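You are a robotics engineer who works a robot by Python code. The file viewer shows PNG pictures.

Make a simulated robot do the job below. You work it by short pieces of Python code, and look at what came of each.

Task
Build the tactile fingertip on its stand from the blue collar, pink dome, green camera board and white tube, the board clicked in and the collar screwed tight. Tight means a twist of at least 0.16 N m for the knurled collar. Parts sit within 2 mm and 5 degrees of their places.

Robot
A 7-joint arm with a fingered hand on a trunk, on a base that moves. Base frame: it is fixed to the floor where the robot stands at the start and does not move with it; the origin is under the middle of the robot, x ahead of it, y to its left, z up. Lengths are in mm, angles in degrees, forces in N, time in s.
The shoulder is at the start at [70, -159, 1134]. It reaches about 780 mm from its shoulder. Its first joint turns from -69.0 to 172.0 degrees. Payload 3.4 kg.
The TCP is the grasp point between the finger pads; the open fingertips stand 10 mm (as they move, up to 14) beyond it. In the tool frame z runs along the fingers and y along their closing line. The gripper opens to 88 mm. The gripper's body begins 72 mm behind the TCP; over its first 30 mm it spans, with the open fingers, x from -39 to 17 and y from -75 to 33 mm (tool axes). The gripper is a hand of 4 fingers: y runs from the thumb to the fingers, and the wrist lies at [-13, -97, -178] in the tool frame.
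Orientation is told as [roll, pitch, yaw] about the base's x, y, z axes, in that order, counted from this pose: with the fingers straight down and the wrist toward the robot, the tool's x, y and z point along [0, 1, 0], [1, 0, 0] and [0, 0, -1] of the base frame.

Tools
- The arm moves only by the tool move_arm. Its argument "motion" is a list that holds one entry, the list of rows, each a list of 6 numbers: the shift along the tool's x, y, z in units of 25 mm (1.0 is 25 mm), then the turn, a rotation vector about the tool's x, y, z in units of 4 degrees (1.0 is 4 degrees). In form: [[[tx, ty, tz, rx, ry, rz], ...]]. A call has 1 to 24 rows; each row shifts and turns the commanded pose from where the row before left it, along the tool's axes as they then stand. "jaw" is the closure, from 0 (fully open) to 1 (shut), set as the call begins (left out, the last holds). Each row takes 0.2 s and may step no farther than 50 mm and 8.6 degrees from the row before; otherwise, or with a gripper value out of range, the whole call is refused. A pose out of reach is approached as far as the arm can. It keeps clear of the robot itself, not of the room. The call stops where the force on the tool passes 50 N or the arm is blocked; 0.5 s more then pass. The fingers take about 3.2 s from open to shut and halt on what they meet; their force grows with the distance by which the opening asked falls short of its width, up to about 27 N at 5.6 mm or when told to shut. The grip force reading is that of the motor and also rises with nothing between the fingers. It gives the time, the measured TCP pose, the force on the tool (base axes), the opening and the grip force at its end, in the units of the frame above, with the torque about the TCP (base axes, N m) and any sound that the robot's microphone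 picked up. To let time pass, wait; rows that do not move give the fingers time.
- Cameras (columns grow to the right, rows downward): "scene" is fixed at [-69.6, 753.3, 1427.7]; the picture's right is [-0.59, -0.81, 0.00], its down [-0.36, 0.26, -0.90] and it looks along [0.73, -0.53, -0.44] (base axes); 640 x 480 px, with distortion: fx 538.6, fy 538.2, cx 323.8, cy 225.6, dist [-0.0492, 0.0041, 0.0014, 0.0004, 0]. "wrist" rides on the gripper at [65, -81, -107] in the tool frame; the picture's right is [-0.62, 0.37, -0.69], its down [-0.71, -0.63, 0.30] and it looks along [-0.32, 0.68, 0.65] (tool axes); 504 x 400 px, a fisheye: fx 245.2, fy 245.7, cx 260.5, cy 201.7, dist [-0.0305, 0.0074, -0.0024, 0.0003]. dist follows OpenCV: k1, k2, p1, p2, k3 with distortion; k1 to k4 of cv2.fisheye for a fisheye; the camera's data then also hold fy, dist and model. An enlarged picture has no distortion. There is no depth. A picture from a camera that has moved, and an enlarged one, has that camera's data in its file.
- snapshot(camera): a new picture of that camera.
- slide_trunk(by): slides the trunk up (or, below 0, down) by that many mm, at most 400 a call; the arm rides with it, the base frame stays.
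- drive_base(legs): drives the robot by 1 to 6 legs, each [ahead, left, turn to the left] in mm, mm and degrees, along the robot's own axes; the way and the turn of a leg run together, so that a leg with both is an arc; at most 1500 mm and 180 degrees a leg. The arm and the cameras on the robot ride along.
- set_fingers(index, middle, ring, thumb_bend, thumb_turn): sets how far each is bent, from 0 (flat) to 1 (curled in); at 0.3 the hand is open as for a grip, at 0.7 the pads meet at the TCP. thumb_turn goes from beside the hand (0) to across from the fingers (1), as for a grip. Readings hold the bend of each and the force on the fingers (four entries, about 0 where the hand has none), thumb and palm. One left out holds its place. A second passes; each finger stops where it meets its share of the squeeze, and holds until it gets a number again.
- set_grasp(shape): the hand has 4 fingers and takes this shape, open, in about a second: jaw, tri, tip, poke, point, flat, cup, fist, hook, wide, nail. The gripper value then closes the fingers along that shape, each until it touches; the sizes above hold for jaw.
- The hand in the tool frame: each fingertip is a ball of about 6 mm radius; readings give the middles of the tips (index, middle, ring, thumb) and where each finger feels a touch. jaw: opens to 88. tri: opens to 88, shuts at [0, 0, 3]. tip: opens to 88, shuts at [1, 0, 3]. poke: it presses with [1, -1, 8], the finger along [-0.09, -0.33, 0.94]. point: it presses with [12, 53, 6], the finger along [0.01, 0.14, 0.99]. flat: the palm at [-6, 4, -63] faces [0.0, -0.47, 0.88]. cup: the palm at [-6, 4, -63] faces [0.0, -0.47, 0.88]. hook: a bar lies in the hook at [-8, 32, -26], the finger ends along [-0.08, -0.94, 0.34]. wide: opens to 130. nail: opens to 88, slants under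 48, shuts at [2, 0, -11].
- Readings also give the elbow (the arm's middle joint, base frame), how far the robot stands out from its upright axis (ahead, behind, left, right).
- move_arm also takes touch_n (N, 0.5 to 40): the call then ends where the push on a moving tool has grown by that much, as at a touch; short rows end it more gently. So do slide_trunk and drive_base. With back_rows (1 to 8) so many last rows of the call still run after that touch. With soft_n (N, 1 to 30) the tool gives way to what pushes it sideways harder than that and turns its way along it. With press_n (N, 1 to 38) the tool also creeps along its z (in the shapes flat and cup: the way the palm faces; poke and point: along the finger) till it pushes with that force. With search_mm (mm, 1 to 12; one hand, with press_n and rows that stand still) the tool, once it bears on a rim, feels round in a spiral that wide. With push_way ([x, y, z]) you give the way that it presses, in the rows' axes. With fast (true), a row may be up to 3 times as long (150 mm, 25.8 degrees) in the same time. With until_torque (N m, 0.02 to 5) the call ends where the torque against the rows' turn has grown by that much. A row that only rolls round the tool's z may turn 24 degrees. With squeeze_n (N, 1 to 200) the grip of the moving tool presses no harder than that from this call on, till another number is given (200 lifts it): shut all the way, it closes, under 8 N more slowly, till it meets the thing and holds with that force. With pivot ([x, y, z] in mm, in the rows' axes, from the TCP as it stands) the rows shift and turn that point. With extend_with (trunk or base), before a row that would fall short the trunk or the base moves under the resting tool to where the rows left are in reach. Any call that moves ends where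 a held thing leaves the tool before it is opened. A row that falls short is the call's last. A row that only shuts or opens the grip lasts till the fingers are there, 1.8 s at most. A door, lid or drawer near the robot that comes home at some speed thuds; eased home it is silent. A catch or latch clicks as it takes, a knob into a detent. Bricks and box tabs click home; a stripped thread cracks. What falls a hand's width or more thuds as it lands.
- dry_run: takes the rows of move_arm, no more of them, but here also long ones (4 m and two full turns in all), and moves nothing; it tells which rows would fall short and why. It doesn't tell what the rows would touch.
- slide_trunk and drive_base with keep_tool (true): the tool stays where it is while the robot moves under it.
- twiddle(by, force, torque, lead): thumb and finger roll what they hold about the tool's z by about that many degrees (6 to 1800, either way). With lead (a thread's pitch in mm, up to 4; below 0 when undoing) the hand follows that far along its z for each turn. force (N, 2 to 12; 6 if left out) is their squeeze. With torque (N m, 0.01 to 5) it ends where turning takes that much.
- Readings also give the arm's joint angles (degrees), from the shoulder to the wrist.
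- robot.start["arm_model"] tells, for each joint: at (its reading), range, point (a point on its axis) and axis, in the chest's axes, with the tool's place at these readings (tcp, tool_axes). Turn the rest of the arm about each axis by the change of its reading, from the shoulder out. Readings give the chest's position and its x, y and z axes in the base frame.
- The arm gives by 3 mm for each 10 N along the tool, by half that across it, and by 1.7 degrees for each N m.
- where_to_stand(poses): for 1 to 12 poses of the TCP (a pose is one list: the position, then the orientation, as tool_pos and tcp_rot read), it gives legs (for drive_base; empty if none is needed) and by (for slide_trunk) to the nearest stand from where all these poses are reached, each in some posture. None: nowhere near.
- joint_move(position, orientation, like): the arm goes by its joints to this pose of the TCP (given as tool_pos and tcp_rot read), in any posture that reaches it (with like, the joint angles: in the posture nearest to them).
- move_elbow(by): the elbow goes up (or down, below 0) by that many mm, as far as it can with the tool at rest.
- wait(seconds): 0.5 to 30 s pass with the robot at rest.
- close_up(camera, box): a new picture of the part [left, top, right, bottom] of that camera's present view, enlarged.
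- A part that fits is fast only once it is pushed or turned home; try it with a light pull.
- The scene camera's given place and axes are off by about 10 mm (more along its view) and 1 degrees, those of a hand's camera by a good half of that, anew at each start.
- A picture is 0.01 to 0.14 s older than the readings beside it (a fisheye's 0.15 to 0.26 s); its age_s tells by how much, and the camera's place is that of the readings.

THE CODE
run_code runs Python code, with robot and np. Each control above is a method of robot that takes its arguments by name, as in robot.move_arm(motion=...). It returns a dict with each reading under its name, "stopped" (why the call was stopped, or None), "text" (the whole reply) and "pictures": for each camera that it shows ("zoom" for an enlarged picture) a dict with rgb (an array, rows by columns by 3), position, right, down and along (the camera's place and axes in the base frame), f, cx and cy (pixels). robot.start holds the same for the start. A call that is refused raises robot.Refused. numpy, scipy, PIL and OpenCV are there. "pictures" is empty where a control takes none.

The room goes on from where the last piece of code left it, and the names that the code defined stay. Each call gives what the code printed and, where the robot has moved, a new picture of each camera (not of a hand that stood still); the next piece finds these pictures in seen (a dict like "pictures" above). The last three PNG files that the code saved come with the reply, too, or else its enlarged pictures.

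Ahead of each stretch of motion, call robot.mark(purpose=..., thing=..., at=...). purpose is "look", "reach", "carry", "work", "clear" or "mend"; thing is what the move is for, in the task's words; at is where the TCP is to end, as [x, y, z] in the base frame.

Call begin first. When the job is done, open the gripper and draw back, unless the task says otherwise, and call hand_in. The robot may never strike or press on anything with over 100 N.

Request:
begin()

```text
The code runs in /workdir/runs/start0.
clock: 0.0
tool_pos: [558.7, -372.2, 1175.1]
tcp_rot: [0.2, 0.1, 0.0]
ft_force: [0.2, 0.2, -0.7]
torque: [-0.01, 0.01, 0.03]
finger_gap: 87.5
finger_force: 0.1
shape: jaw
bend: [0.3, 0.3, 0.3, 0.3, 0.97]
finger forces: [0.1, 0.1, 0.0, 0.0, 0.0, 0.0]
fingertips: [[5.3, 48.9, 1.3], [-9.5, 50.6, 3.4], [-23.4, 49.8, -0.5], [0.4, -49.8, 2.0]]
joint angles: [154.5, 49.3, 27.1, 69.2, -54.7, -61.3, 0.6]
elbow: [176.4, -361.3, 1294.9]
trunk travel left (down, up): [-756.0, 84.0]
robot x, y, heading: [-0.7, 4.1, 0.0]
stands out: [624.0, 225.0, 222.0, 448.0]
chest position: [0.4, -2.7, 1133.3]
chest axes: [[1.0, 0.0, -0.0005], [0.0, 1.0, 0.0017], [0.0005, -0.0017, 1.0]]
at 0 s; pictures: scene, wrist
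```

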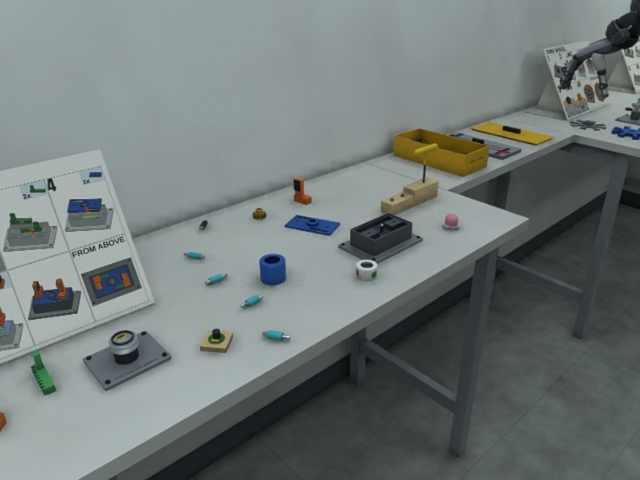

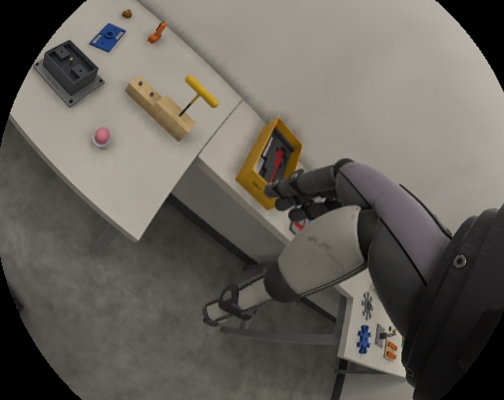

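```python
from PIL import Image
import cv2
print(robot.start.keys())
print(robot.start['arm_model'])
for k,v in robot.start['pictures'].items():
    print(k,{a:b for a,b in v.items() if a!='rgb'})
Z={}
def cu(name,box,cam='scene'):
    r=robot.close_up(camera=cam,box=box)
    p=r['pictures']['zoom']
    Z[name]=p
    Image.fromarray(p['rgb']).save(name+'.png')
    print(name,p['rgb'].shape,{a:b for a,b in p.items() if a!='rgb'})
    return p
cu('stand',[75,310,181,390])
cu('board',[175,305,255,365])
cu('sheet',[0,140,260,370])
```

```text
dict_keys(['stopped', 'text', 'clock', 'tool_pos', 'tcp_rot', 'ft_force', 'torque', 'finger_gap', 'finger_force', 'shape', 'bend', 'finger forces', 'fingertips', 'joint angles', 'elbow', 'trunk travel left (down, up)', 'robot x, y, heading', 'stands out', 'chest position', 'chest axes', 'pictures', 'arm_model'])
{'at': [154.52, 49.32, 27.14, 69.19, -54.73, -61.28, 0.59], 'range': [[-66.0, 170.0], [-23.0, 147.0], [-147.0, 147.0], [2.0, 144.0], [-164.0, 164.0], [-115.0, 115.0], [-172.0, 172.0]], 'point': [[69.4, -90.3, 0.5], [69.4, -156.9, 0.6], [92.9, -220.5, 50.1], [175.0, -360.3, 163.6], [265.4, -382.7, 193.5], [462.0, -380.9, 222.0], [495.1, -381.0, 178.1]], 'axis': [[0.0, -1.0, 0.0017], [0.903, -0.0007, -0.4297], [0.2801, -0.7573, 0.5899], [-0.1219, 0.5815, 0.8044], [0.9896, 0.0087, 0.1436], [0.0079, -0.9999, 0.0062], [0.6016, -0.0002, -0.7988]], 'slides': [False, False, False, False, False, False, False], 'tcp': [558.9, -368.4, 44.2], 'tool_axes': [[0.0002, 1.0, 0.0], [1.0, -0.0002, -0.0003], [-0.0003, 0.0, -1.0]]}
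scene {'position': array([ -69.6,  753.3, 1427.7]), 'right': array([-0.586 , -0.8103,  0.    ]), 'down': array([-0.36  ,  0.2603, -0.8959]), 'along': array([ 0.7259, -0.525 , -0.4443]), 'f': 538.6, 'cx': 323.8, 'cy': 225.6, 'fy': 538.2, 'dist': array([-0.0492,  0.0041,  0.0014,  0.0004,  0.    ]), 'model': 'radial', 'age_s': 0.031}
wrist {'position': array([ 480.1, -308. , 1283.3]), 'right': array([ 0.3699, -0.6237,  0.6887]), 'down': array([-0.6311, -0.7126, -0.3064]), 'along': array([ 0.6818, -0.3213, -0.6572]), 'f': 245.2, 'cx': 260.5, 'cy': 201.7, 'fy': 245.7, 'dist': array([-0.0305,  0.0074, -0.0024,  0.0003]), 'model': 'fisheye', 'age_s': 0.158}
stand (480, 640, 3) {'position': array([ -69.6,  753.3, 1427.7]), 'right': array([-0.586 , -0.8103,  0.    ]), 'down': array([-0.36  ,  0.2603, -0.8959]), 'along': array([ 0.7259, -0.525 , -0.4443]), 'f': 3155.0, 'cx': 1479.8, 'cy': -496.5, 'age_s': 0.031}
board (480, 640, 3) {'position': array([ -69.6,  753.3, 1427.7]), 'right': array([-0.586 , -0.8103,  0.    ]), 'down': array([-0.36  ,  0.2603, -0.8959]), 'along': array([ 0.7259, -0.525 , -0.4443]), 'f': 4256.6, 'cx': 1184.3, 'cy': -629.0, 'age_s': 0.031}
sheet (480, 640, 3) {'position': array([ -69.6,  753.3, 1427.7]), 'right': array([-0.586 , -0.8103,  0.    ]), 'down': array([-0.36  ,  0.2603, -0.8959]), 'along': array([ 0.7259, -0.525 , -0.4443]), 'f': 1099.8, 'cx': 715.8, 'cy': 179.0, 'age_s': 0.031}
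at 0 s; pictures: stand.png, board.png, sheet.png
```

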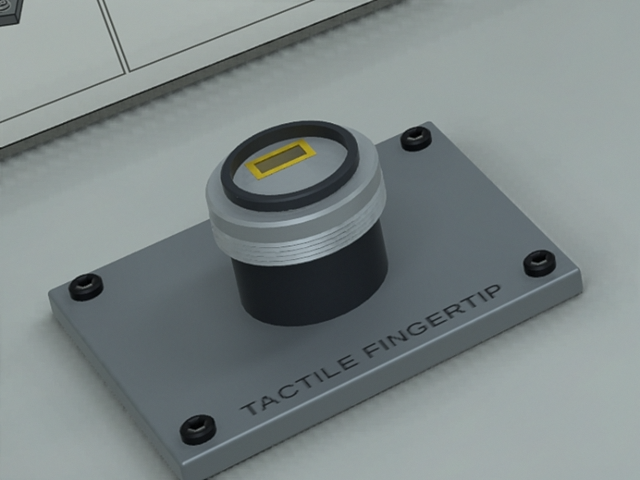

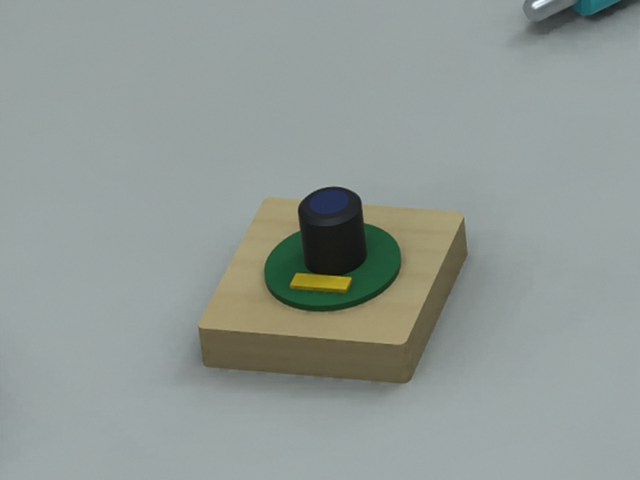

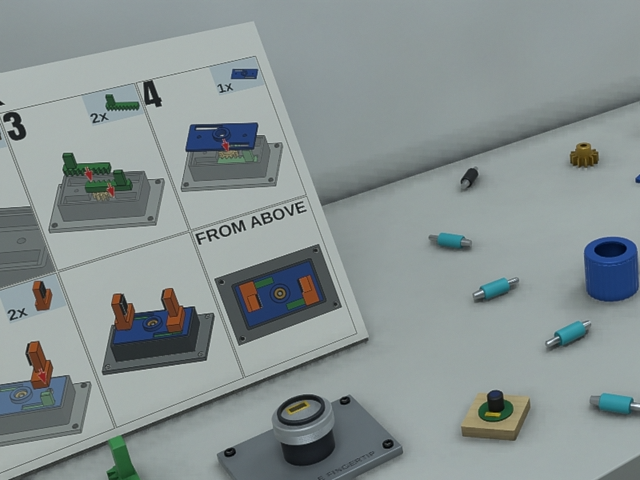

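```python
cu('collar',[240,245,306,295])
cu('tube',[334,245,400,295])
cu('dome',[418,196,484,246])
```

```text
collar (480, 640, 3) {'position': array([ -69.6,  753.3, 1427.7]), 'right': array([-0.586 , -0.8103,  0.    ]), 'down': array([-0.36  ,  0.2603, -0.8959]), 'along': array([ 0.7259, -0.525 , -0.4443]), 'f': 5157.1, 'cx': 807.0, 'cy': -186.4, 'age_s': 0.031}
tube (480, 640, 3) {'position': array([ -69.6,  753.3, 1427.7]), 'right': array([-0.586 , -0.8103,  0.    ]), 'down': array([-0.36  ,  0.2603, -0.8959]), 'along': array([ 0.7259, -0.525 , -0.4443]), 'f': 5166.2, 'cx': -95.0, 'cy': -186.7, 'age_s': 0.031}
dome (480, 640, 3) {'position': array([ -69.6,  753.3, 1427.7]), 'right': array([-0.586 , -0.8103,  0.    ]), 'down': array([-0.36  ,  0.2603, -0.8959]), 'along': array([ 0.7259, -0.525 , -0.4443]), 'f': 5148.1, 'cx': -899.8, 'cy': 284.7, 'age_s': 0.031}
at 0 s; pictures: collar.png, tube.png, dome.png
```

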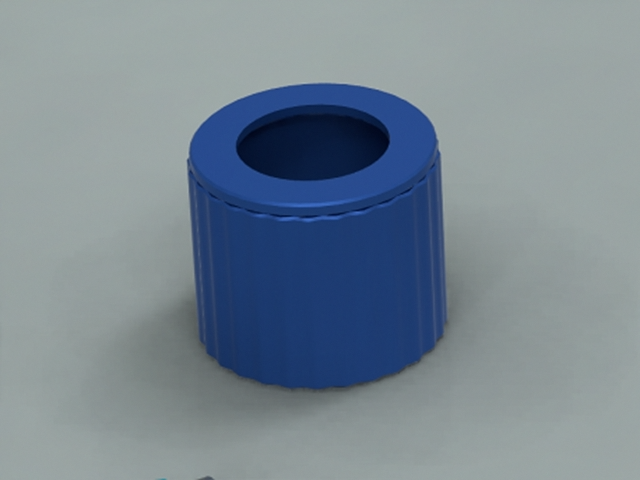

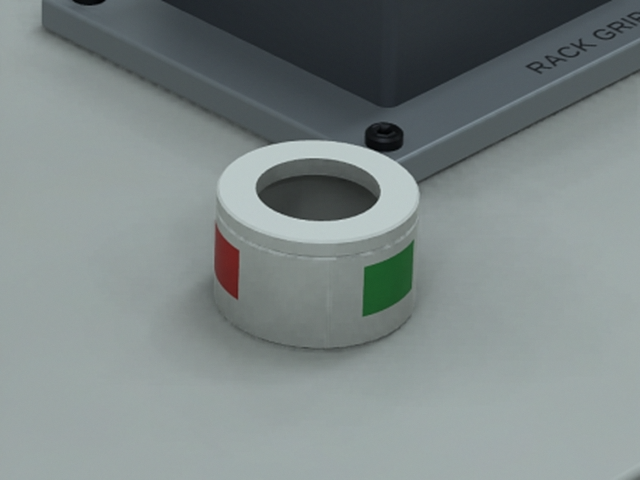

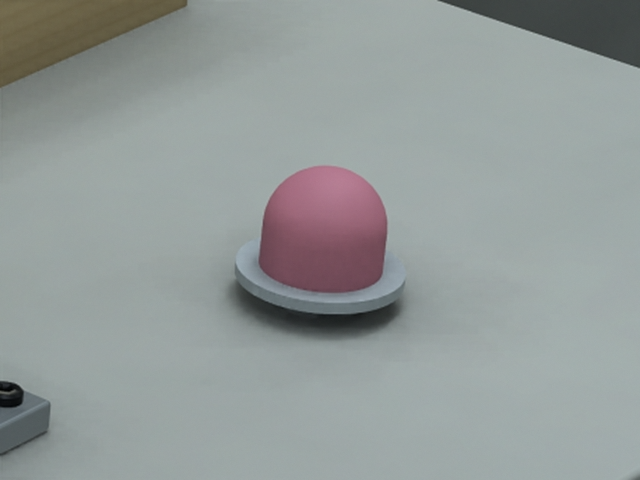

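```python
cu('sheet2',[525,30,640,130])
cu('wdome',[70,110,130,160],'wrist')
cu('wall',[0,0,260,260],'wrist')
```

```text
sheet2 (480, 640, 3) {'position': array([ -69.6,  753.3, 1427.7]), 'right': array([-0.586 , -0.8103,  0.    ]), 'down': array([-0.36  ,  0.2603, -0.8959]), 'along': array([ 0.7259, -0.525 , -0.4443]), 'f': 2478.9, 'cx': -892.4, 'cy': 924.8, 'age_s': 0.031}
wdome (504, 504, 3) {'position': array([ 480.1, -308. , 1283.3]), 'right': array([ 0.3699, -0.6237,  0.6887]), 'down': array([-0.6311, -0.7126, -0.3064]), 'along': array([ 0.6818, -0.3213, -0.6572]), 'f': 1034.0, 'cx': 1126.6, 'cy': 621.8, 'age_s': 0.158}
wall (504, 504, 3) {'position': array([ 480.1, -308. , 1283.3]), 'right': array([ 0.3699, -0.6237,  0.6887]), 'down': array([-0.6311, -0.7126, -0.3064]), 'along': array([ 0.6818, -0.3213, -0.6572]), 'f': 117.5, 'cx': 251.8, 'cy': 251.8, 'age_s': 0.158}
at 0 s; pictures: sheet2.png, wdome.png, wall.png
```

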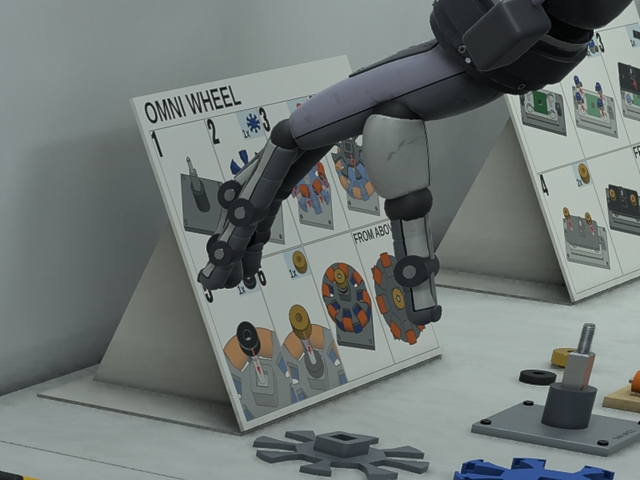

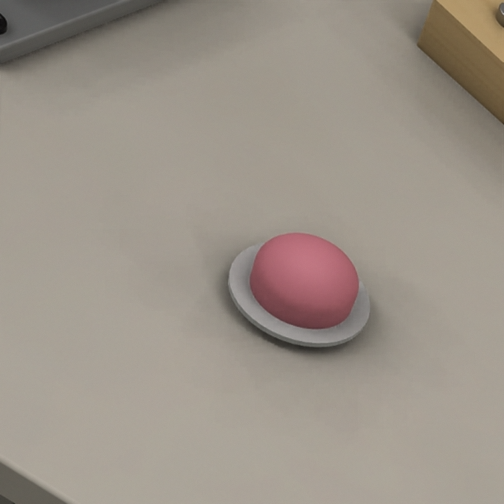

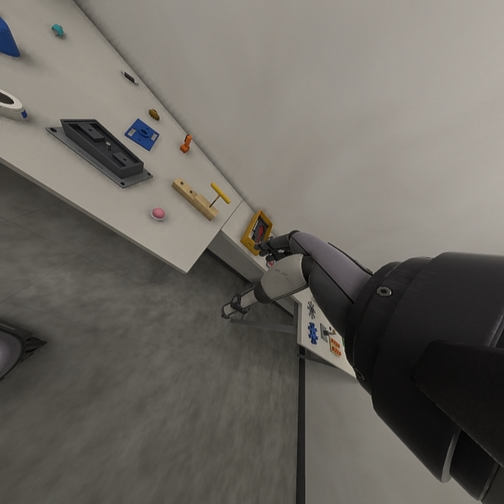

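```python
from scipy.spatial.transform import Rotation as Rot
np.set_printoptions(precision=2,suppress=True,linewidth=160)
def ray(p,u,v):
    m=p.get('model')
    if m is None or 'dist' not in p:
        x=(u-p['cx'])/p['f']; y=(v-p['cy'])/p.get('fy',p['f']); d=np.array([x,y,1.])
    elif m=='radial':
        K=np.array([[p['f'],0,p['cx']],[0,p['fy'],p['cy']],[0,0,1]])
        x,y=cv2.undistortPoints(np.array([[[u,v]]],float),K,np.array(p['dist']))[0,0]; d=np.array([x,y,1.])
    else:
        x=(u-p['cx'])/p['f']; y=(v-p['cy'])/p['fy']; td=np.hypot(x,y); k=p['dist']; t=td
        for i in range(30):
            t=td/(1+k[0]*t**2+k[1]*t**4+k[2]*t**6+k[3]*t**8)
        d=np.array([np.sin(t)*x/td,np.sin(t)*y/td,np.cos(t)])
    w=d[0]*np.array(p['right'])+d[1]*np.array(p['down'])+d[2]*np.array(p['along'])
    return np.array(p['position'],float),w/np.linalg.norm(w)
def proj(p,P):
    P=np.atleast_2d(np.array(P,float))-p['position']
    c=np.stack([P@p['right'],P@p['down'],P@p['along']],1)
    m=p.get('model')
    if m is None or 'dist' not in p:
        return np.stack([p['cx']+p['f']*c[:,0]/c[:,2],p['cy']+p.get('fy',p['f'])*c[:,1]/c[:,2]],1)
    if m=='radial':
        K=np.array([[p['f'],0,p['cx']],[0,p['fy'],p['cy']],[0,0,1]])
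        return cv2.projectPoints(c,np.zeros(3),np.zeros(3),K,np.array(p['dist']))[0][:,0]
    r=np.hypot(c[:,0],c[:,1]); t=np.arctan2(r,c[:,2]); k=p['dist']
    td=t*(1+k[0]*t**2+k[1]*t**4+k[2]*t**6+k[3]*t**8)
    return np.stack([p['cx']+p['f']*td*c[:,0]/r,p['cy']+p['fy']*td*c[:,1]/r],1)
def onz(p,u,v,z):
    o,d=ray(p,u,v); return o+d*(z-o[2])/d[2]
def tri(*rs):
    A=np.zeros((3,3));b=np.zeros(3)
    for o,d in rs:
        M=np.eye(3)-np.outer(d,d);A+=M;b+=M@o
    x=np.linalg.solve(A,b)
    return x,[float(np.linalg.norm(np.cross(x-o,d))) for o,d in rs]
S0=robot.start['pictures']['scene'];W0=robot.start['pictures']['wrist']
print('corner',tri(ray(S0,529,219),ray(W0,138,241)))
print('dome flange',tri(ray(Z['dome'],320,267),ray(Z['wdome'],300,292)))
cu('rackS',[330,205,430,270])
cu('rackW',[28,35,110,112],'wrist')
cu('cornerS',[490,195,550,240])
```

```text
corner (array([ 609.76, -351.79,  857.95]), [11.95557224656004, 11.955572246560159])
dome flange (array([ 689.73, -161.54,  868.54]), [9.227943830924184, 9.227943830924227])
rackS (480, 640, 3) {'position': array([ -69.6,  753.3, 1427.7]), 'right': array([-0.59, -0.81,  0.  ]), 'down': array([-0.36,  0.26, -0.9 ]), 'along': array([ 0.73, -0.53, -0.44]), 'f': 3441.1, 'cx': -39.9, 'cy': 163.7, 'age_s': 0.031}
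rackW (504, 504, 3) {'position': array([ 480.1, -308. , 1283.3]), 'right': array([ 0.37, -0.62,  0.69]), 'down': array([-0.63, -0.71, -0.31]), 'along': array([ 0.68, -0.32, -0.66]), 'f': 297.8, 'cx': 638.6, 'cy': 638.6, 'age_s': 0.158}
cornerS (480, 640, 3) {'position': array([ -69.6,  753.3, 1427.7]), 'right': array([-0.59, -0.81,  0.  ]), 'down': array([-0.36,  0.26, -0.9 ]), 'along': array([ 0.73, -0.53, -0.44]), 'f': 5634.9, 'cx': -1746.8, 'cy': 327.0, 'age_s': 0.031}
at 0 s; pictures: rackS.png, rackW.png, cornerS.png
```

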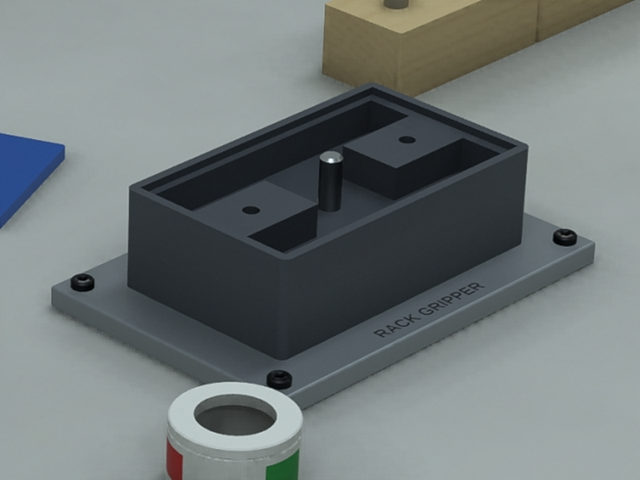

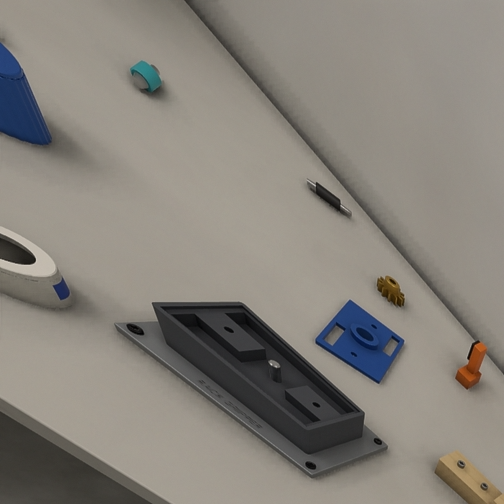

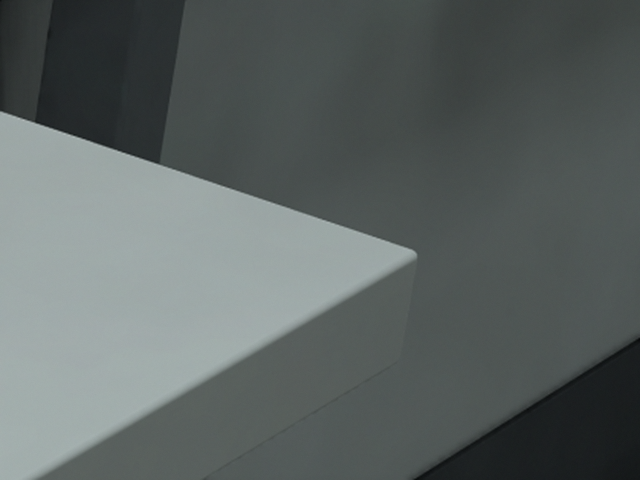

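```python
for nm,a,b in [('screw1',(83,280),(135,329)),('pin',(331,157),(274,365)),('screw3',(565,235),(311,465)),('screw2',(279,378),(135,329))]:
    print(nm,tri(ray(Z['rackS'],*a),ray(Z['rackW'],*b)))
zt=860
print('stand screws',[onz(Z['stand'],u,v,zt+12) for u,v in [(86,283),(415,135),(540,260),(197,426)]])
print('stand base',onz(Z['stand'],313,270,zt+8))
print('board',onz(Z['board'],333,264,zt+14))
print('collar',onz(Z['collar'],322,315,zt))
print('tube',onz(Z['tube'],314,295,zt))
print('dome',onz(Z['dome'],320,267,zt+7))
print('edge',onz(S0,529,219,zt),onz(S0,80,479,zt),onz(S0,365,162,zt),onz(S0,135,236,zt))
print('sheet',onz(S0,155,304,zt),onz(S0,0,364,zt))
for n,P,w in [('stand',onz(Z['stand'],313,270,zt+8)+[0,0,35],[180,142]),('board',onz(Z['board'],333,264,zt+14),[137,63]),('collar',onz(Z['collar'],322,315,zt)+[0,0,35],[252,153]),('tube',onz(Z['tube'],314,295,zt)+[0,0,20],[204,125]),('dome',onz(Z['dome'],320,267,zt+7),[171,126])]:
    p=Z[n];d=(P-p['position'])@p['along'];print(n,d,np.array(w)*d/p['f'])
```

```text
screw1 (array([702.5 , 122.96, 869.38]), [26.274456940136282, 26.27445694013611])
pin (array([723.42,  26.3 , 905.84]), [6.257779236782072, 6.257779236782235])
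screw3 (array([687.15, -51.51, 868.14]), [8.32691673318508, 8.326916733185294])
screw2 (array([670.33,  94.57, 866.25]), [7.218881737306841, 7.218881737306921])
stand screws [array([678.27, 667.55, 872.  ]), array([689.26, 575.59, 872.  ]), array([616.8 , 566.79, 872.  ]), array([606.21, 659.33, 872.  ])]
stand base [653.45 616.25 868.  ]
board [602.61 483.27 874.  ]
collar [727.36 300.89 860.  ]
tube [625.13 145.76 860.  ]
dome [ 678.   -158.99  867.  ]
edge [ 593.27 -346.67  860.  ] [465.48 736.63 860.  ] [1144.81 -283.61  860.  ] [1068.98  465.37  860.  ]
sheet [776.87 524.95 860.  ] [759.34 787.48 860.  ]
stand 829.9419608064867 [47.35 37.35]
board 875.728173542968 [28.19 12.96]
collar 1052.7108696131943 [51.44 31.23]
tube 1066.605290369409 [42.12 25.81]
dome 1270.7511110784396 [42.21 31.1 ]
at 0 s; pictures: none, as the robot has not moved
```

```python
cu('stand2',[100,324,148,360])
cu('board2',[196,322,238,354])
cu('fing',[190,150,370,340],'wrist')
b0=onz(Z['board'],333,263,876); s=[onz(Z['board'],u,v,877) for u,v in [(296,274),(352,277),(348,290),(291,286)]]
print(b0,s,np.mean(s,0)-b0); d=(s[1]+s[2]-s[0]-s[3]);print(np.degrees(np.arctan2(d[1],d[0])))
s=[onz(Z['stand'],u,v,907) for u,v in [(246,165),(304,138),(317,153),(258,180)]]
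print(s,np.mean(s,0),onz(Z['stand'],290,163,910)); d=(s[1]+s[2]-s[0]-s[3]);print(np.degrees(np.arctan2(d[1],d[0])))
```

```text
stand2 (480, 640, 3) {'position': array([ -69.6,  753.3, 1427.7]), 'right': array([-0.59, -0.81,  0.  ]), 'down': array([-0.36,  0.26, -0.9 ]), 'along': array([ 0.73, -0.53, -0.44]), 'f': 6986.1, 'cx': 2936.1, 'cy': -1283.4, 'age_s': 0.031}
board2 (480, 640, 3) {'position': array([ -69.6,  753.3, 1427.7]), 'right': array([-0.59, -0.81,  0.  ]), 'down': array([-0.36,  0.26, -0.9 ]), 'along': array([ 0.73, -0.53, -0.44]), 'f': 7866.3, 'cx': 1886.6, 'cy': -1408.7, 'age_s': 0.031}
fing (504, 504, 3) {'position': array([ 480.1, -308. , 1283.3]), 'right': array([ 0.37, -0.62,  0.69]), 'down': array([-0.63, -0.71, -0.31]), 'along': array([ 0.68, -0.32, -0.66]), 'f': 541.3, 'cx': 193.1, 'cy': 125.1, 'age_s': 0.158}
[600.48 484.11 876.  ] [array([600.43, 492.27, 877.  ]), array([592.86, 483.45, 877.  ]), array([589.55, 485.95, 877.  ]), array([597.5 , 494.77, 877.  ])] [-5.39  5.    1.  ]
-131.338046661076
[array([654.92, 626.82, 907.  ]), array([657.4 , 610.99, 907.  ]), array([649.06, 610.22, 907.  ]), array([646.85, 626.16, 907.  ])] [652.06 618.55 907.  ] [644.88 618.04 910.  ]
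-81.59664450158411
at 0 s; pictures: stand2.png, board2.png, fing.png
```

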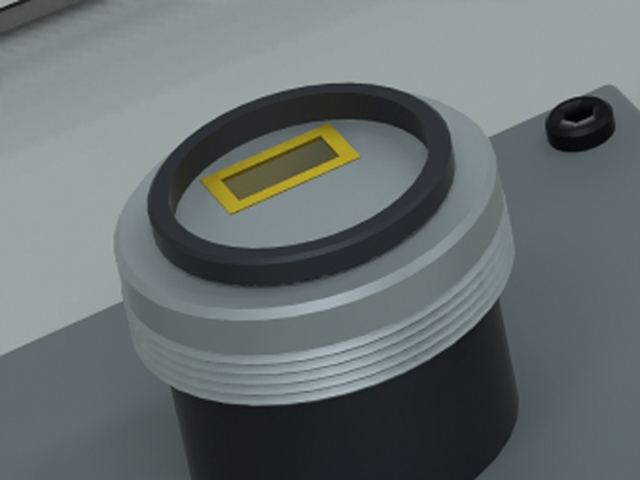

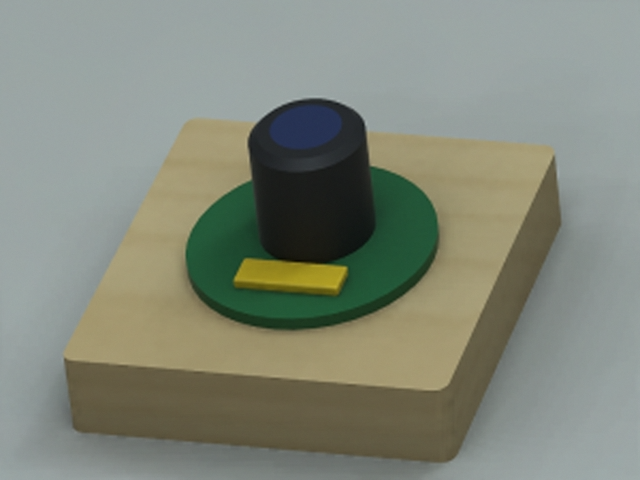

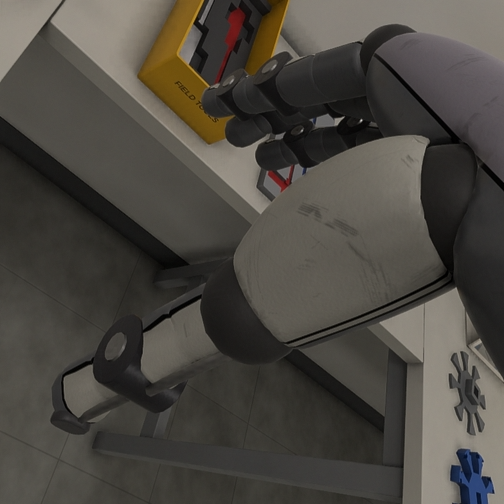

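```python
from scipy.optimize import least_squares
AM=robot.start['arm_model']
R0=np.array([[0,1,0],[1,0,0],[0,0,-1]],float).T
def Rof(rpy): return Rot.from_euler('xyz',rpy,degrees=True).as_matrix()@R0
def rpyof(R): return Rot.from_matrix(R@R0.T).as_euler('xyz',degrees=True)
AX=np.array(AM['axis']);AX/=np.linalg.norm(AX,axis=1)[:,None];PT=np.array(AM['point']);AT=np.array(AM['at']);RG=np.array(AM['range'])
def fk(q):
    R=np.eye(3);t=np.zeros(3);pts=[]
    for i in range(7):
        pts.append(R@PT[i]+t)
        Ri=Rot.from_rotvec(AX[i]*np.radians(q[i]-AT[i])).as_matrix()
        t=t+R@(PT[i]-Ri@PT[i]);R=R@Ri
    return R@np.array(AM['tcp'])+t,R@np.array(AM['tool_axes']).T,np.array(pts)
def ik(P,R,q0,w=0.02):
    def f(q):
        p,r,_=fk(q)
        return np.r_[p-P,200*Rot.from_matrix(r@R.T).as_rotvec(),w*(q-q0)]
    s=least_squares(f,np.clip(q0,RG[:,0]+1,RG[:,1]-1),bounds=(RG[:,0],RG[:,1]),max_nfev=60)
    return s.x,np.linalg.norm(s.fun[:6])
poses=[[601,484,885,0,0,139],[601,484,960,0,0,139],[653,616,915,0,0,7],[653,616,1000,0,0,7],[653,616,940,0,0,120],[727,301,885,0,0,80],[625,146,875,0,0,20],[678,-159,880,0,0,-20]]
r=robot.where_to_stand(poses=poses);print(r['text'])
r=robot.where_to_stand(poses=poses[:5]);print(r['text'])
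```

```text
legs: [[225.0, 375.0, 0.0], [0.0, 0.0, 15.0]]
by: 0.0
legs: [[225.0, 525.0, 0.0]]
by: 0.0
at 0 s; pictures: scene, wrist
```

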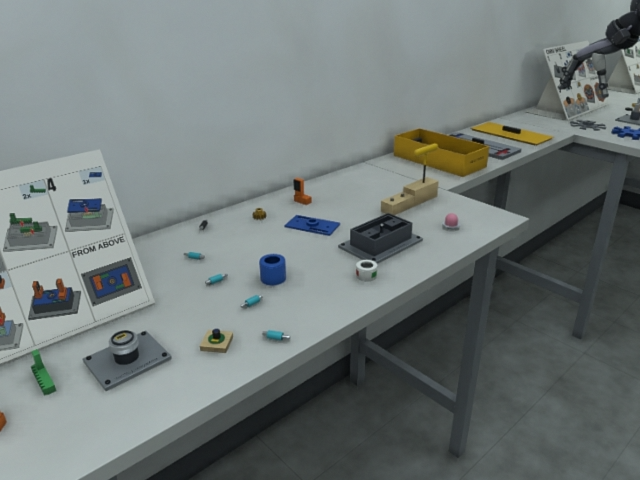

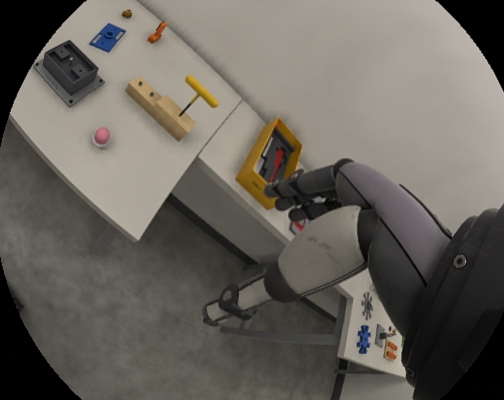

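```python
def chest_of(bx,by,h,z): return np.array([bx+1,by-7,z]),Rot.from_euler('z',h,degrees=True).as_matrix()
def track(seq,ch,q):
    c,Rc=ch
    out=[]
    p,r,_=fk(q);cur=np.r_[c+Rc@p,rpyof(Rc@r)[2]]
    for s in seq:
        s=np.array(s,float)
        for a in np.linspace(0,1,7)[1:]:
            x=cur+(s-cur)*a
            q,e=ik(Rc.T@(x[:3]-c),Rc.T@Rof([0,0,x[3]]),q)
        cur=s;pts=fk(q)[2]
        print(s,q.round(0),round(e,1),'elb',(c+Rc@pts[3]).round(0),'d',np.linalg.norm(pts[5]-pts[1]).round(0))
seq=[[601,484,1000,139],[601,484,885,139],[653,616,1000,7],[653,616,915,7],[625,146,875,30],[653,616,930,80],[678,-159,880,-30],[653,616,950,80],[727,301,885,90],[653,616,940,130],[653,616,940,10]]
for b in [(240,440,7,1133),(240,440,7,1200),(240,480,7,1150)]:
    print(b);track(seq,chest_of(*b),AT.copy())
print(np.linalg.norm(PT[3]-PT[1]),np.linalg.norm(PT[5]-PT[3]))
cu('basev',[0,250,70,340],'wrist')
```

```text
(240, 440, 7, 1133)
[ 601.  484. 1000.  139.] [121.  35.  61. 108. -30. -65. -83.] 0.0 elb [ 560.  173. 1248.] d 384.0
[601. 484. 885. 139.] [109.  32.  54. 106. -37. -53. -89.] 0.0 elb [ 585.  188. 1198.] d 388.0
[ 653.  616. 1000.    7.] [149. -10.  50. 107. 104.  43. -77.] 0.0 elb [ 475.  375. 1357.] d 385.0
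[653. 616. 915.   7.] [142. -21.  42. 107.  90.  35. -58.] 0.0 elb [ 485.  424. 1322.] d 385.0
[625. 146. 875.  30.] [ 170.   45.  -43.  127.   69.  -14. -148.] 0.1 elb [ 407.   81. 1310.] d 307.0
[653. 616. 930.  80.] [ 112.   18.   62.  104.  101.   29. -172.] 0.0 elb [ 594.  253. 1222.] d 396.0
[ 678. -159.  880.  -30.] [ 119.  105.   57.   75.   77.   47. -167.] 0.0 elb [ 327.    7. 1096.] d 488.0
[653. 616. 950.  80.] [ 101.   23.   77.  105.   92.   43. -171.] 0.0 elb [ 602.  233. 1177.] d 395.0
[727. 301. 885.  90.] [ 131.   15.  -11.   96.   46.  -52. -136.] 0.0 elb [ 557.  235. 1291.] d 425.0
[653. 616. 940. 130.] [ 132.  -21.   17.   80.   43.  -62. -122.] 0.0 elb [ 525.  418. 1287.] d 476.0
[653. 616. 940.  10.] [147. -19.  42. 109.  95.  32. -65.] 0.0 elb [ 471.  416. 1339.] d 380.0
(240, 440, 7, 1200)
[ 601.  484. 1000.  139.] [114.  34.  58. 108. -35. -58. -86.] 0.0 elb [ 575.  179. 1285.] d 382.0
[601. 484. 885. 139.] [ 99.  29.  52. 102. -41. -48. -93.] 0.0 elb [ 596.  201. 1225.] d 406.0
[ 653.  616. 1000.    7.] [143. -17.  44. 108.  92.  38. -62.] 0.0 elb [ 488.  410. 1397.] d 383.0
[653. 616. 915.   7.] [129. -23.  39. 104.  75.  40. -46.] 0.0 elb [ 522.  436. 1339.] d 397.0
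[625. 146. 875.  30.] [147.  48. -34. 121. -82.  24.   4.] 0.0 elb [ 469.   83. 1336.] d 330.0
[653. 616. 930.  80.] [118.   3.  40. 102. -51.  -5. -10.] 0.0 elb [ 583.  321. 1315.] d 406.0
[ 678. -159.  880.  -30.] [164.  78. -35.  69. -54. -13.   1.] 0.0 elb [ 396.   15. 1233.] d 503.0
[653. 616. 950.  80.] [122.   4.  40. 103. -40.  -7. -19.] 0.0 elb [ 577.  317. 1330.] d 402.0
[727. 301. 885.  90.] [100.  59.  50.  91. -40. -44. -83.] 0.0 elb [ 520.   80. 1213.] d 441.0
[653. 616. 940. 130.] [ 97.   9.  64.  77. -37. -54. -80.] 0.0 elb [ 609.  302. 1223.] d 483.0
[653. 616. 940.  10.] [135. -23.  39. 106.  78.  35. -50.] 0.0 elb [ 504.  434. 1363.] d 388.0
(240, 480, 7, 1150)
[ 601.  484. 1000.  139.] [123.  42.  56. 111. -32. -65. -87.] 0.0 elb [ 546.  183. 1259.] d 369.0
[601. 484. 885. 139.] [109.  38.  50. 109. -39. -53. -94.] 0.0 elb [ 574.  200. 1210.] d 379.0
[ 653.  616. 1000.    7.] [150.  -6.  46. 116.  95.  40. -70.] 0.0 elb [ 479.  393. 1379.] d 352.0
[653. 616. 915.   7.] [139. -15.  40. 115.  76.  37. -49.] 0.0 elb [ 506.  439. 1338.] d 356.0
[625. 146. 875.  30.] [149.  35. -45. 119. -98.  37.  26.] 0.0 elb [ 478.  166. 1327.] d 338.0
[653. 616. 930.  80.] [142. -14.  20. 110. -99.  26.  56.] 0.0 elb [ 505.  424. 1346.] d 376.0
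[ 678. -159.  880.  -30.] [112.  47. -52.  60. -93.  40.  99.] 0.0 elb [ 521.  127. 1200.] d 525.0
[653. 616. 950.  80.] [149. -23.  15. 110. -94.  37.  59.] 0.0 elb [ 470.  460. 1353.] d 374.0
[727. 301. 885.  90.] [ 125.   10.  -22.   92. -122.   62.   33.] 0.0 elb [ 574.  298. 1286.] d 437.0
[653. 616. 940. 130.] [ 134.  -23.    9.   86. -128.   64.   47.] 0.0 elb [ 518.  464. 1307.] d 456.0
[653. 616. 940.  10.] [152. -23.  36. 116.  84.  22. -51.] 0.1 elb [ 450.  467. 1362.] d 350.0
281.23285725533566 293.6050408286615
basev (504, 504, 3) {'position': array([ 480.1, -308. , 1283.3]), 'right': array([ 0.37, -0.62,  0.69]), 'down': array([-0.63, -0.71, -0.31]), 'along': array([ 0.68, -0.32, -0.66]), 'f': 267.6, 'cx': 573.6, 'cy': -70.0, 'age_s': 0.158}
at 0 s; pictures: basev.png
```

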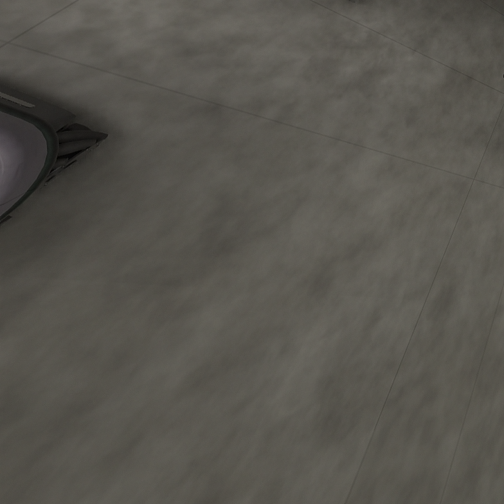

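```python
def cu(name,box,cam='scene',save=True):
    r=robot.close_up(camera=cam,box=[int(round(b)) for b in box])
    p=r['pictures']['zoom'];p['cam']=cam
    p['tool']=(np.array(LAST['tool_pos']),np.array(LAST['tcp_rot']))
    Z[name]=p
    if save: Image.fromarray(p['rgb']).save(name+'.png')
    return p
LAST=robot.start
cu('dowelsS',[175,240,305,350],save=False);cu('farS',[190,170,345,245],save=False);cu('woodS',[375,135,465,220],save=False);cu('greenS',[0,335,110,440],save=False);cu('handS0',[550,50,630,110],save=False)
def show(r,keys=('clock','tool_pos','tcp_rot','ft_force','torque','finger_gap','finger_force','finger forces','fingertips','joint angles')):
    global LAST
    LAST=r
    print(r['text'])
robot.mark(purpose='reach',thing='green camera board',at=[842,212,1175])
r=robot.drive_base(legs=[[258,397,15]]);show(r)
```

```text
clock: 2.9
tool_pos: [847.0, 213.7, 1173.7]
tcp_rot: [0.4, 0.1, 15.1]
ft_force: [-0.1, -0.3, 0.3]
torque: [0.01, -0.02, -0.03]
finger_gap: 88.0
finger_force: 0.0
shape: jaw
bend: [0.3, 0.3, 0.3, 0.3, 0.97]
finger forces: [0.1, 0.0, 0.1, 0.0, 0.0, 0.0]
fingertips: [[5.3, 48.9, 1.3], [-9.5, 50.6, 3.4], [-23.4, 49.8, -0.5], [0.4, -49.8, 2.0]]
joint angles: [154.4, 49.4, 27.2, 69.0, -54.6, -61.4, 0.4]
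elbow: [470.9, 124.1, 1298.0]
trunk travel left (down, up): [-756.0, 84.0]
robot x, y, heading: [208.7, 430.2, 15.1]
stands out: [623.0, 257.0, 249.0, 450.0]
chest position: [208.7, 424.6, 1133.1]
chest axes: [[0.9646, 0.2639, 0.0001], [-0.2639, 0.9646, 0.0028], [0.0006, -0.0027, 1.0]]
at 3 s; pictures: scene, wrist, 023_zoom.png, 024_zoom.png, 025_zoom.png
```

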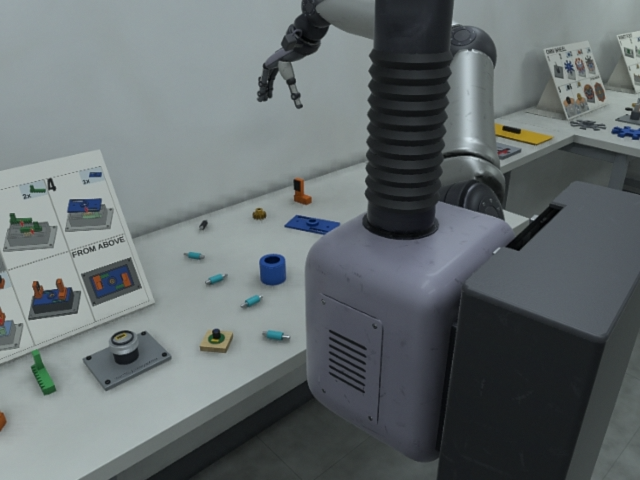

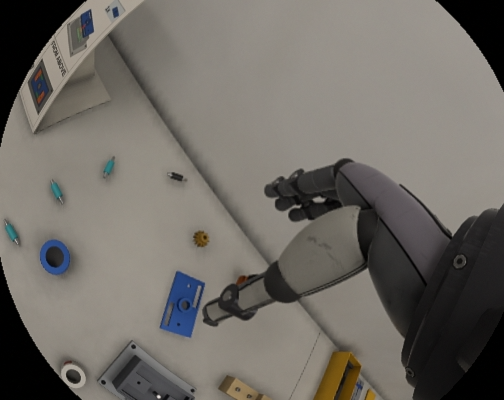

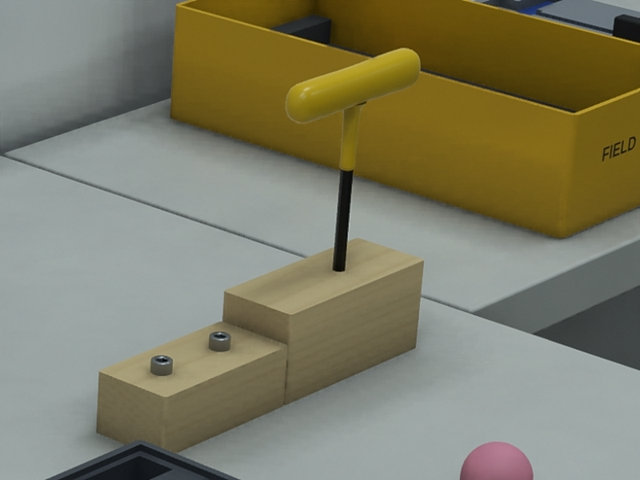

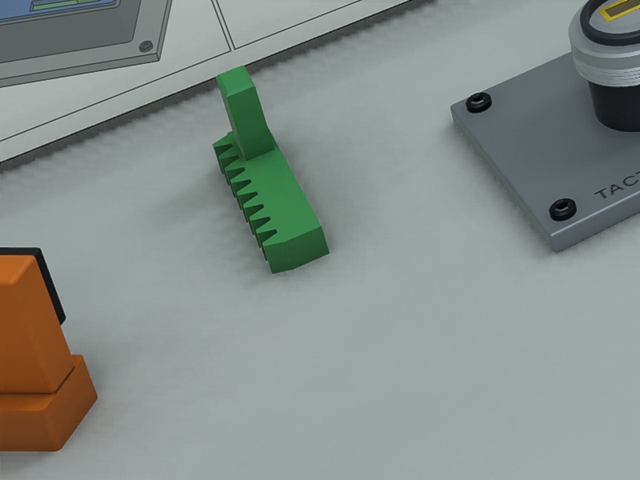

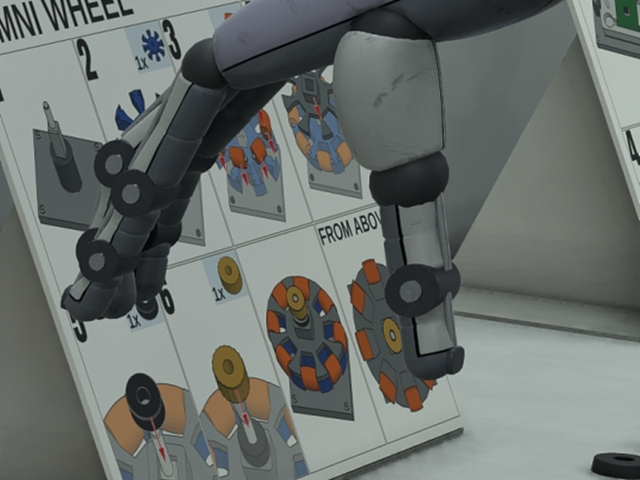

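```python
W1=seen['wrist'];W1['tool']=(np.array(LAST['tool_pos']),np.array(LAST['tcp_rot']))
def cub(name,c,h,cam='wrist',save=True):
    W,H=(504,400) if cam=='wrist' else (640,480)
    hv=h if cam=='wrist' else h*.75
    return cu(name,[max(0,c[0]-h),max(0,c[1]-hv),min(W,c[0]+h),min(H,c[1]+hv)],cam,save)
cub('handS1',(285,75),54,'scene',False)
cub('collarW1',(55,257),25,save=False);cub('tubeW1',(73,374),20,save=False);cub('rackW1',(140,365),40,save=False);cub('farW1',(190,280),65,save=False);cub('dowW1',(65,190),60,save=False)
def mont(names,fn='m.png',cols=3):
    ims=[Z[n]['rgb'] if isinstance(n,str) else n for n in names]
    h=max(i.shape[0] for i in ims);w=max(i.shape[1] for i in ims)
    rows=(len(ims)+cols-1)//cols
    M=np.zeros((rows*h,min(cols,len(ims))*w,3),np.uint8)
    for k,i in enumerate(ims): M[k//cols*h:k//cols*h+i.shape[0],k%cols*w:k%cols*w+i.shape[1]]=i
    Image.fromarray(M).save(fn)
mont(['collarW1','tubeW1','rackW1','farW1'],cols=2)
mont(['handS1','farS'],'m2.png')
```

```text
at 3 s; pictures: m.png, m2.png
```

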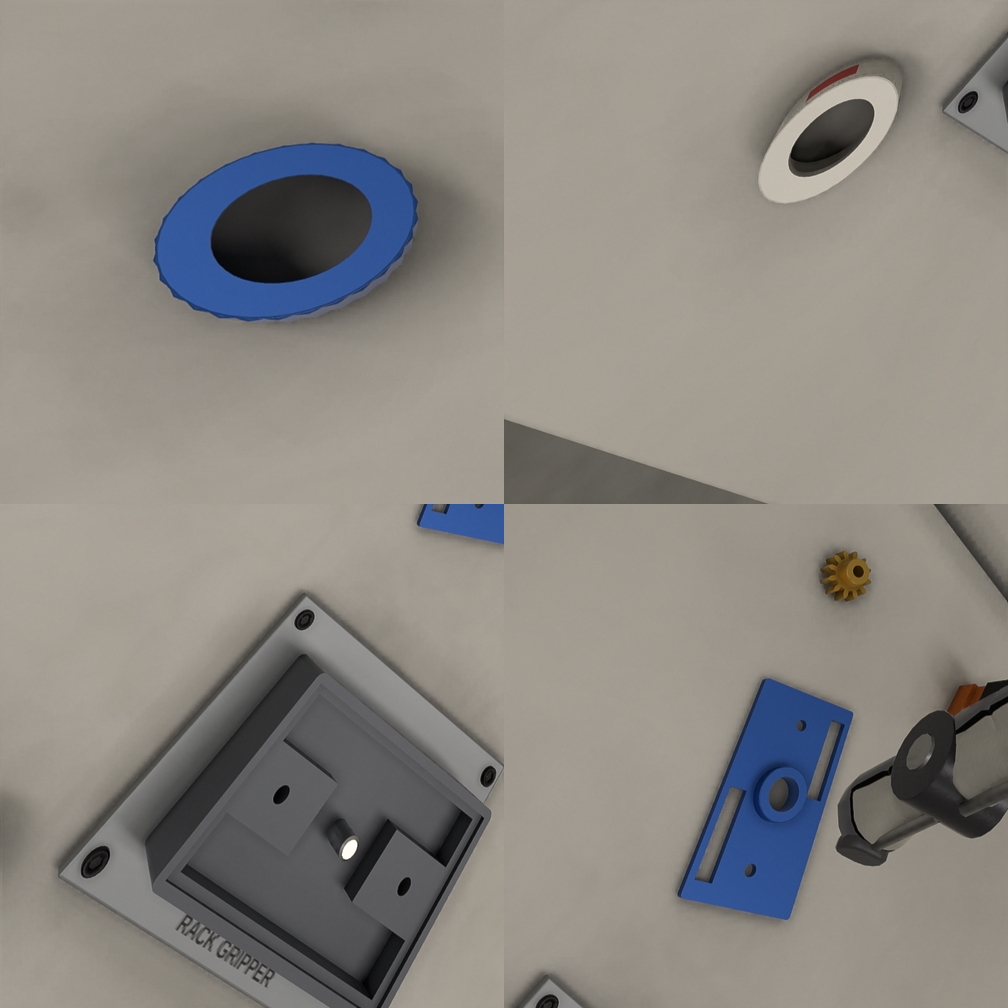

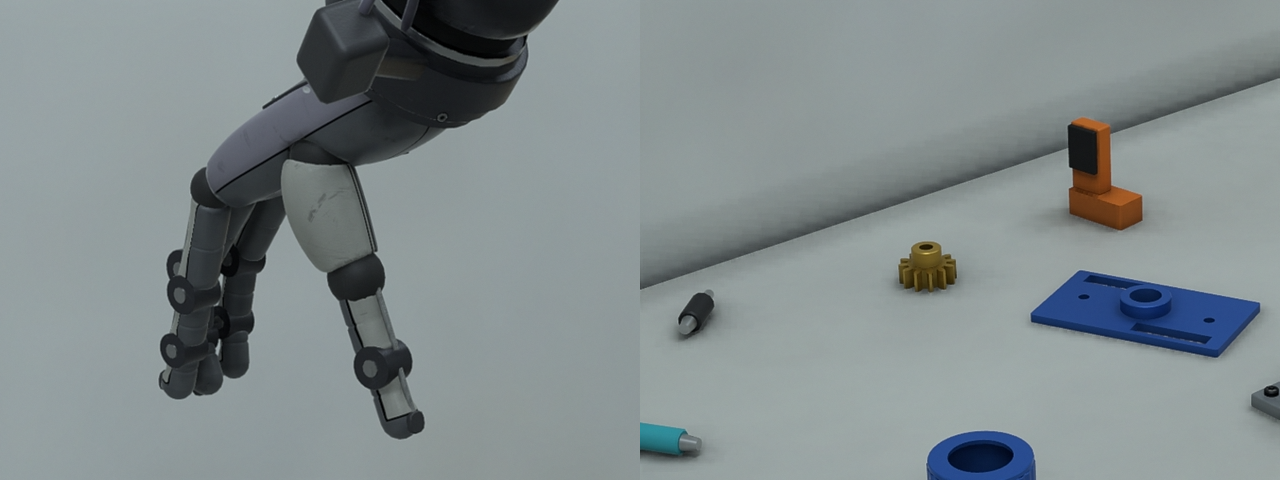

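```python
def pose(r=None):
    r=r or LAST
    return np.array(r['tool_pos'],float),Rof(r['tcp_rot'])
def rows_from(P0,R0_,poses):
    rows=[];P,R=P0,R0_
    for Pn,Rn in poses:
        rows.append(list(np.r_[R.T@(Pn-P)/25,np.degrees(Rot.from_matrix(R.T@Rn).as_rotvec())/4]))
        P,R=Pn,Rn
    return [[float(a) for a in r] for r in rows]
def path(way,step=35,ang=7,start=None,n=None,ease=True):
    """way: list of [x,y,z,yaw] or [x,y,z,roll,pitch,yaw]; corners rounded"""
    P,R=start or pose();e=rpyof(R)
    pts=[np.r_[P,e]]
    for w in way:
        w=np.array(w,float)
        if len(w)==4: w=np.r_[w[:3],0,0,w[3]]
        pts.append(w)
    if abs(pts[0][5]-pts[1][5])>270: pts[0][5]+=360*np.sign(pts[1][5]-pts[0][5])
    pts=np.array(pts)
    for it in range(3 if len(pts)>2 else 0):
        new=[pts[0]]
        for i in range(1,len(pts)-1):
            la=np.linalg.norm(pts[i,:3]-pts[i-1,:3])+1e-6;lb=np.linalg.norm(pts[i+1,:3]-pts[i,:3])+1e-6
            c=min(.3*la,.3*lb,30)
            new+= [pts[i]+(pts[i-1]-pts[i])*c/la,pts[i]+(pts[i+1]-pts[i])*c/lb]
        pts=np.array(new+[pts[-1]])
    d=np.diff(pts,axis=0);L=np.maximum(np.linalg.norm(d[:,:3],axis=1)/step,np.linalg.norm(d[:,3:],axis=1)/ang)+1e-9
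    s=np.r_[0,np.cumsum(L)]
    N=n or max(1,int(np.ceil(s[-1]*(1.15 if ease else 1))))
    t=np.linspace(0,1,N+1)[1:]
    if ease and N>=4:
        v=np.ones(N);v[0]=v[-1]=.45
        if N>=8: v[1]=v[-2]=.85
        t=np.cumsum(v)/v.sum()
    X=np.stack([np.interp(t*s[-1],s,pts[:,k]) for k in range(6)],1)
    return rows_from(P,R,[(x[:3],Rof(x[3:])) for x in X])
def brief(r):
    global LAST
    LAST=r
    skip=('shape','bend','elbow','trunk travel','robot x','stands out','chest')
    print(' | '.join(l for l in r['text'].split('\n') if not l.startswith(skip)))
def go(way,step=35,ang=7,n=None,ease=True,start=None,extra=0,**kw):
    rows=path(way,step,ang,start,n,ease)+[[0.]*6]*extra
    assert len(rows)<=24,len(rows)
    r=robot.move_arm(motion=[rows],**kw);brief(r);return r
rows=path([[680,440,1010,75]]);print(len(rows));print(robot.dry_run(motion=[rows])['text'])
print(robot.dry_run(motion=[path([[680,440,1010,75],[601,484,940,139],[601,484,885,139]],n=24)])['text'])
robot.mark(purpose='reach',thing='green camera board',at=[601,484,888])
brief(robot.set_grasp(shape='tri'))
r=go([[680,440,1010,75]],jaw=0.6)
```

```text
11
every row is in reach
fingertips at the last pose, as now bent (base frame): [[686.0, 491.0, 1010.0], [700.0, 488.0, 1009.0], [714.0, 485.0, 1012.0], [666.0, 394.0, 1011.0]]
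every row is in reach
fingertips at the last pose, as now bent (base frame): [[559.0, 514.0, 885.0], [567.0, 525.0, 884.0], [577.0, 536.0, 887.0], [637.0, 453.0, 886.0]]
clock: 3.8 | tool_pos: [847.2, 215.0, 1175.5] | tcp_rot: [0.2, 0.0, 15.3] | ft_force: [0.2, 0.5, -1.2] | torque: [0.03, 0.02, 0.0] | finger_gap: 86.3 | finger_force: 0.1 | finger forces: [0.0, 0.1, 0.0, 0.0, 0.1, 0.0] | fingertips: [[6.9, 48.9, 2.3], [-7.2, 51.1, 3.0], [-21.2, -7.0, -42.0], [0.4, -49.8, 2.0]] | joint angles: [154.5, 49.3, 27.2, 69.0, -54.6, -61.4, 0.4]
clock: 7.3 | tool_pos: [681.2, 440.3, 1011.1] | tcp_rot: [0.2, -0.1, 74.9] | ft_force: [0.0, 0.3, -0.5] | torque: [-0.01, 0.0, -0.01] | finger_gap: 36.0 | finger_force: 0.0 | finger forces: [0.0, 0.0, 0.0, 0.0, 0.1, 0.0] | fingertips: [[6.8, 22.5, 3.2], [-7.5, 23.4, 4.0], [-21.2, -6.3, -47.0], [-0.3, -23.7, 1.8]] | joint angles: [142.3, 54.6, 37.5, 114.7, -51.3, -39.3, -25.1] | joints allow a turn about the tool's z of: [60.0, -160.0]
at 7 s; pictures: scene, wrist
```

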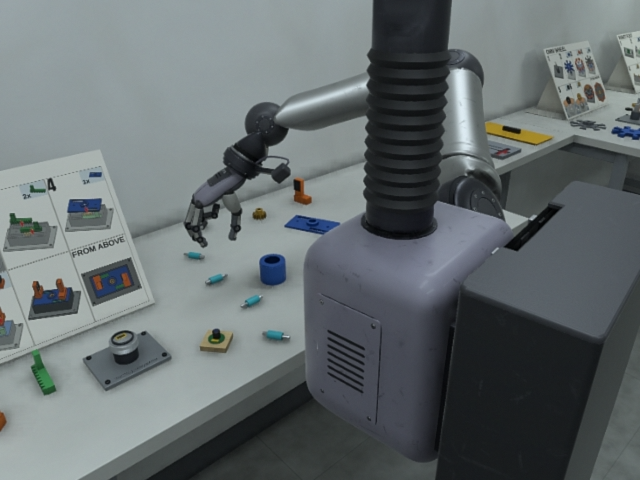

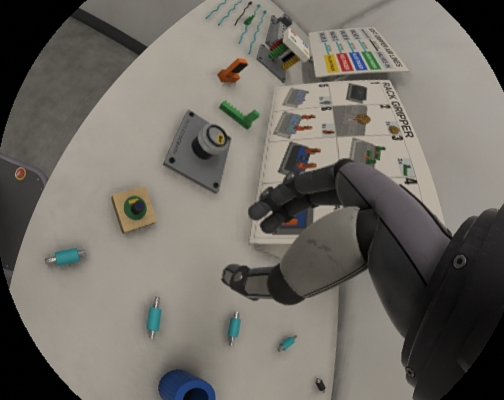

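```python
W2=seen['wrist'];W2['tool']=(np.array(LAST['tool_pos']),np.array(LAST['tcp_rot']));R2=LAST
cub('standW2',(198,150),45,save=False);cub('headW2',(213,138),20,save=False);cub('boardW2',(134,210),26,save=False);cub('dowW2',(225,325),80,save=False);cub('handS2',(215,220),45,'scene',False);cub('fingW2',(265,245),55,save=False)
mont(['standW2','headW2','boardW2','dowW2'],cols=2)
mont(['handS2','fingW2'],'m2.png')
```

```text
at 7 s; pictures: m.png, m2.png
```

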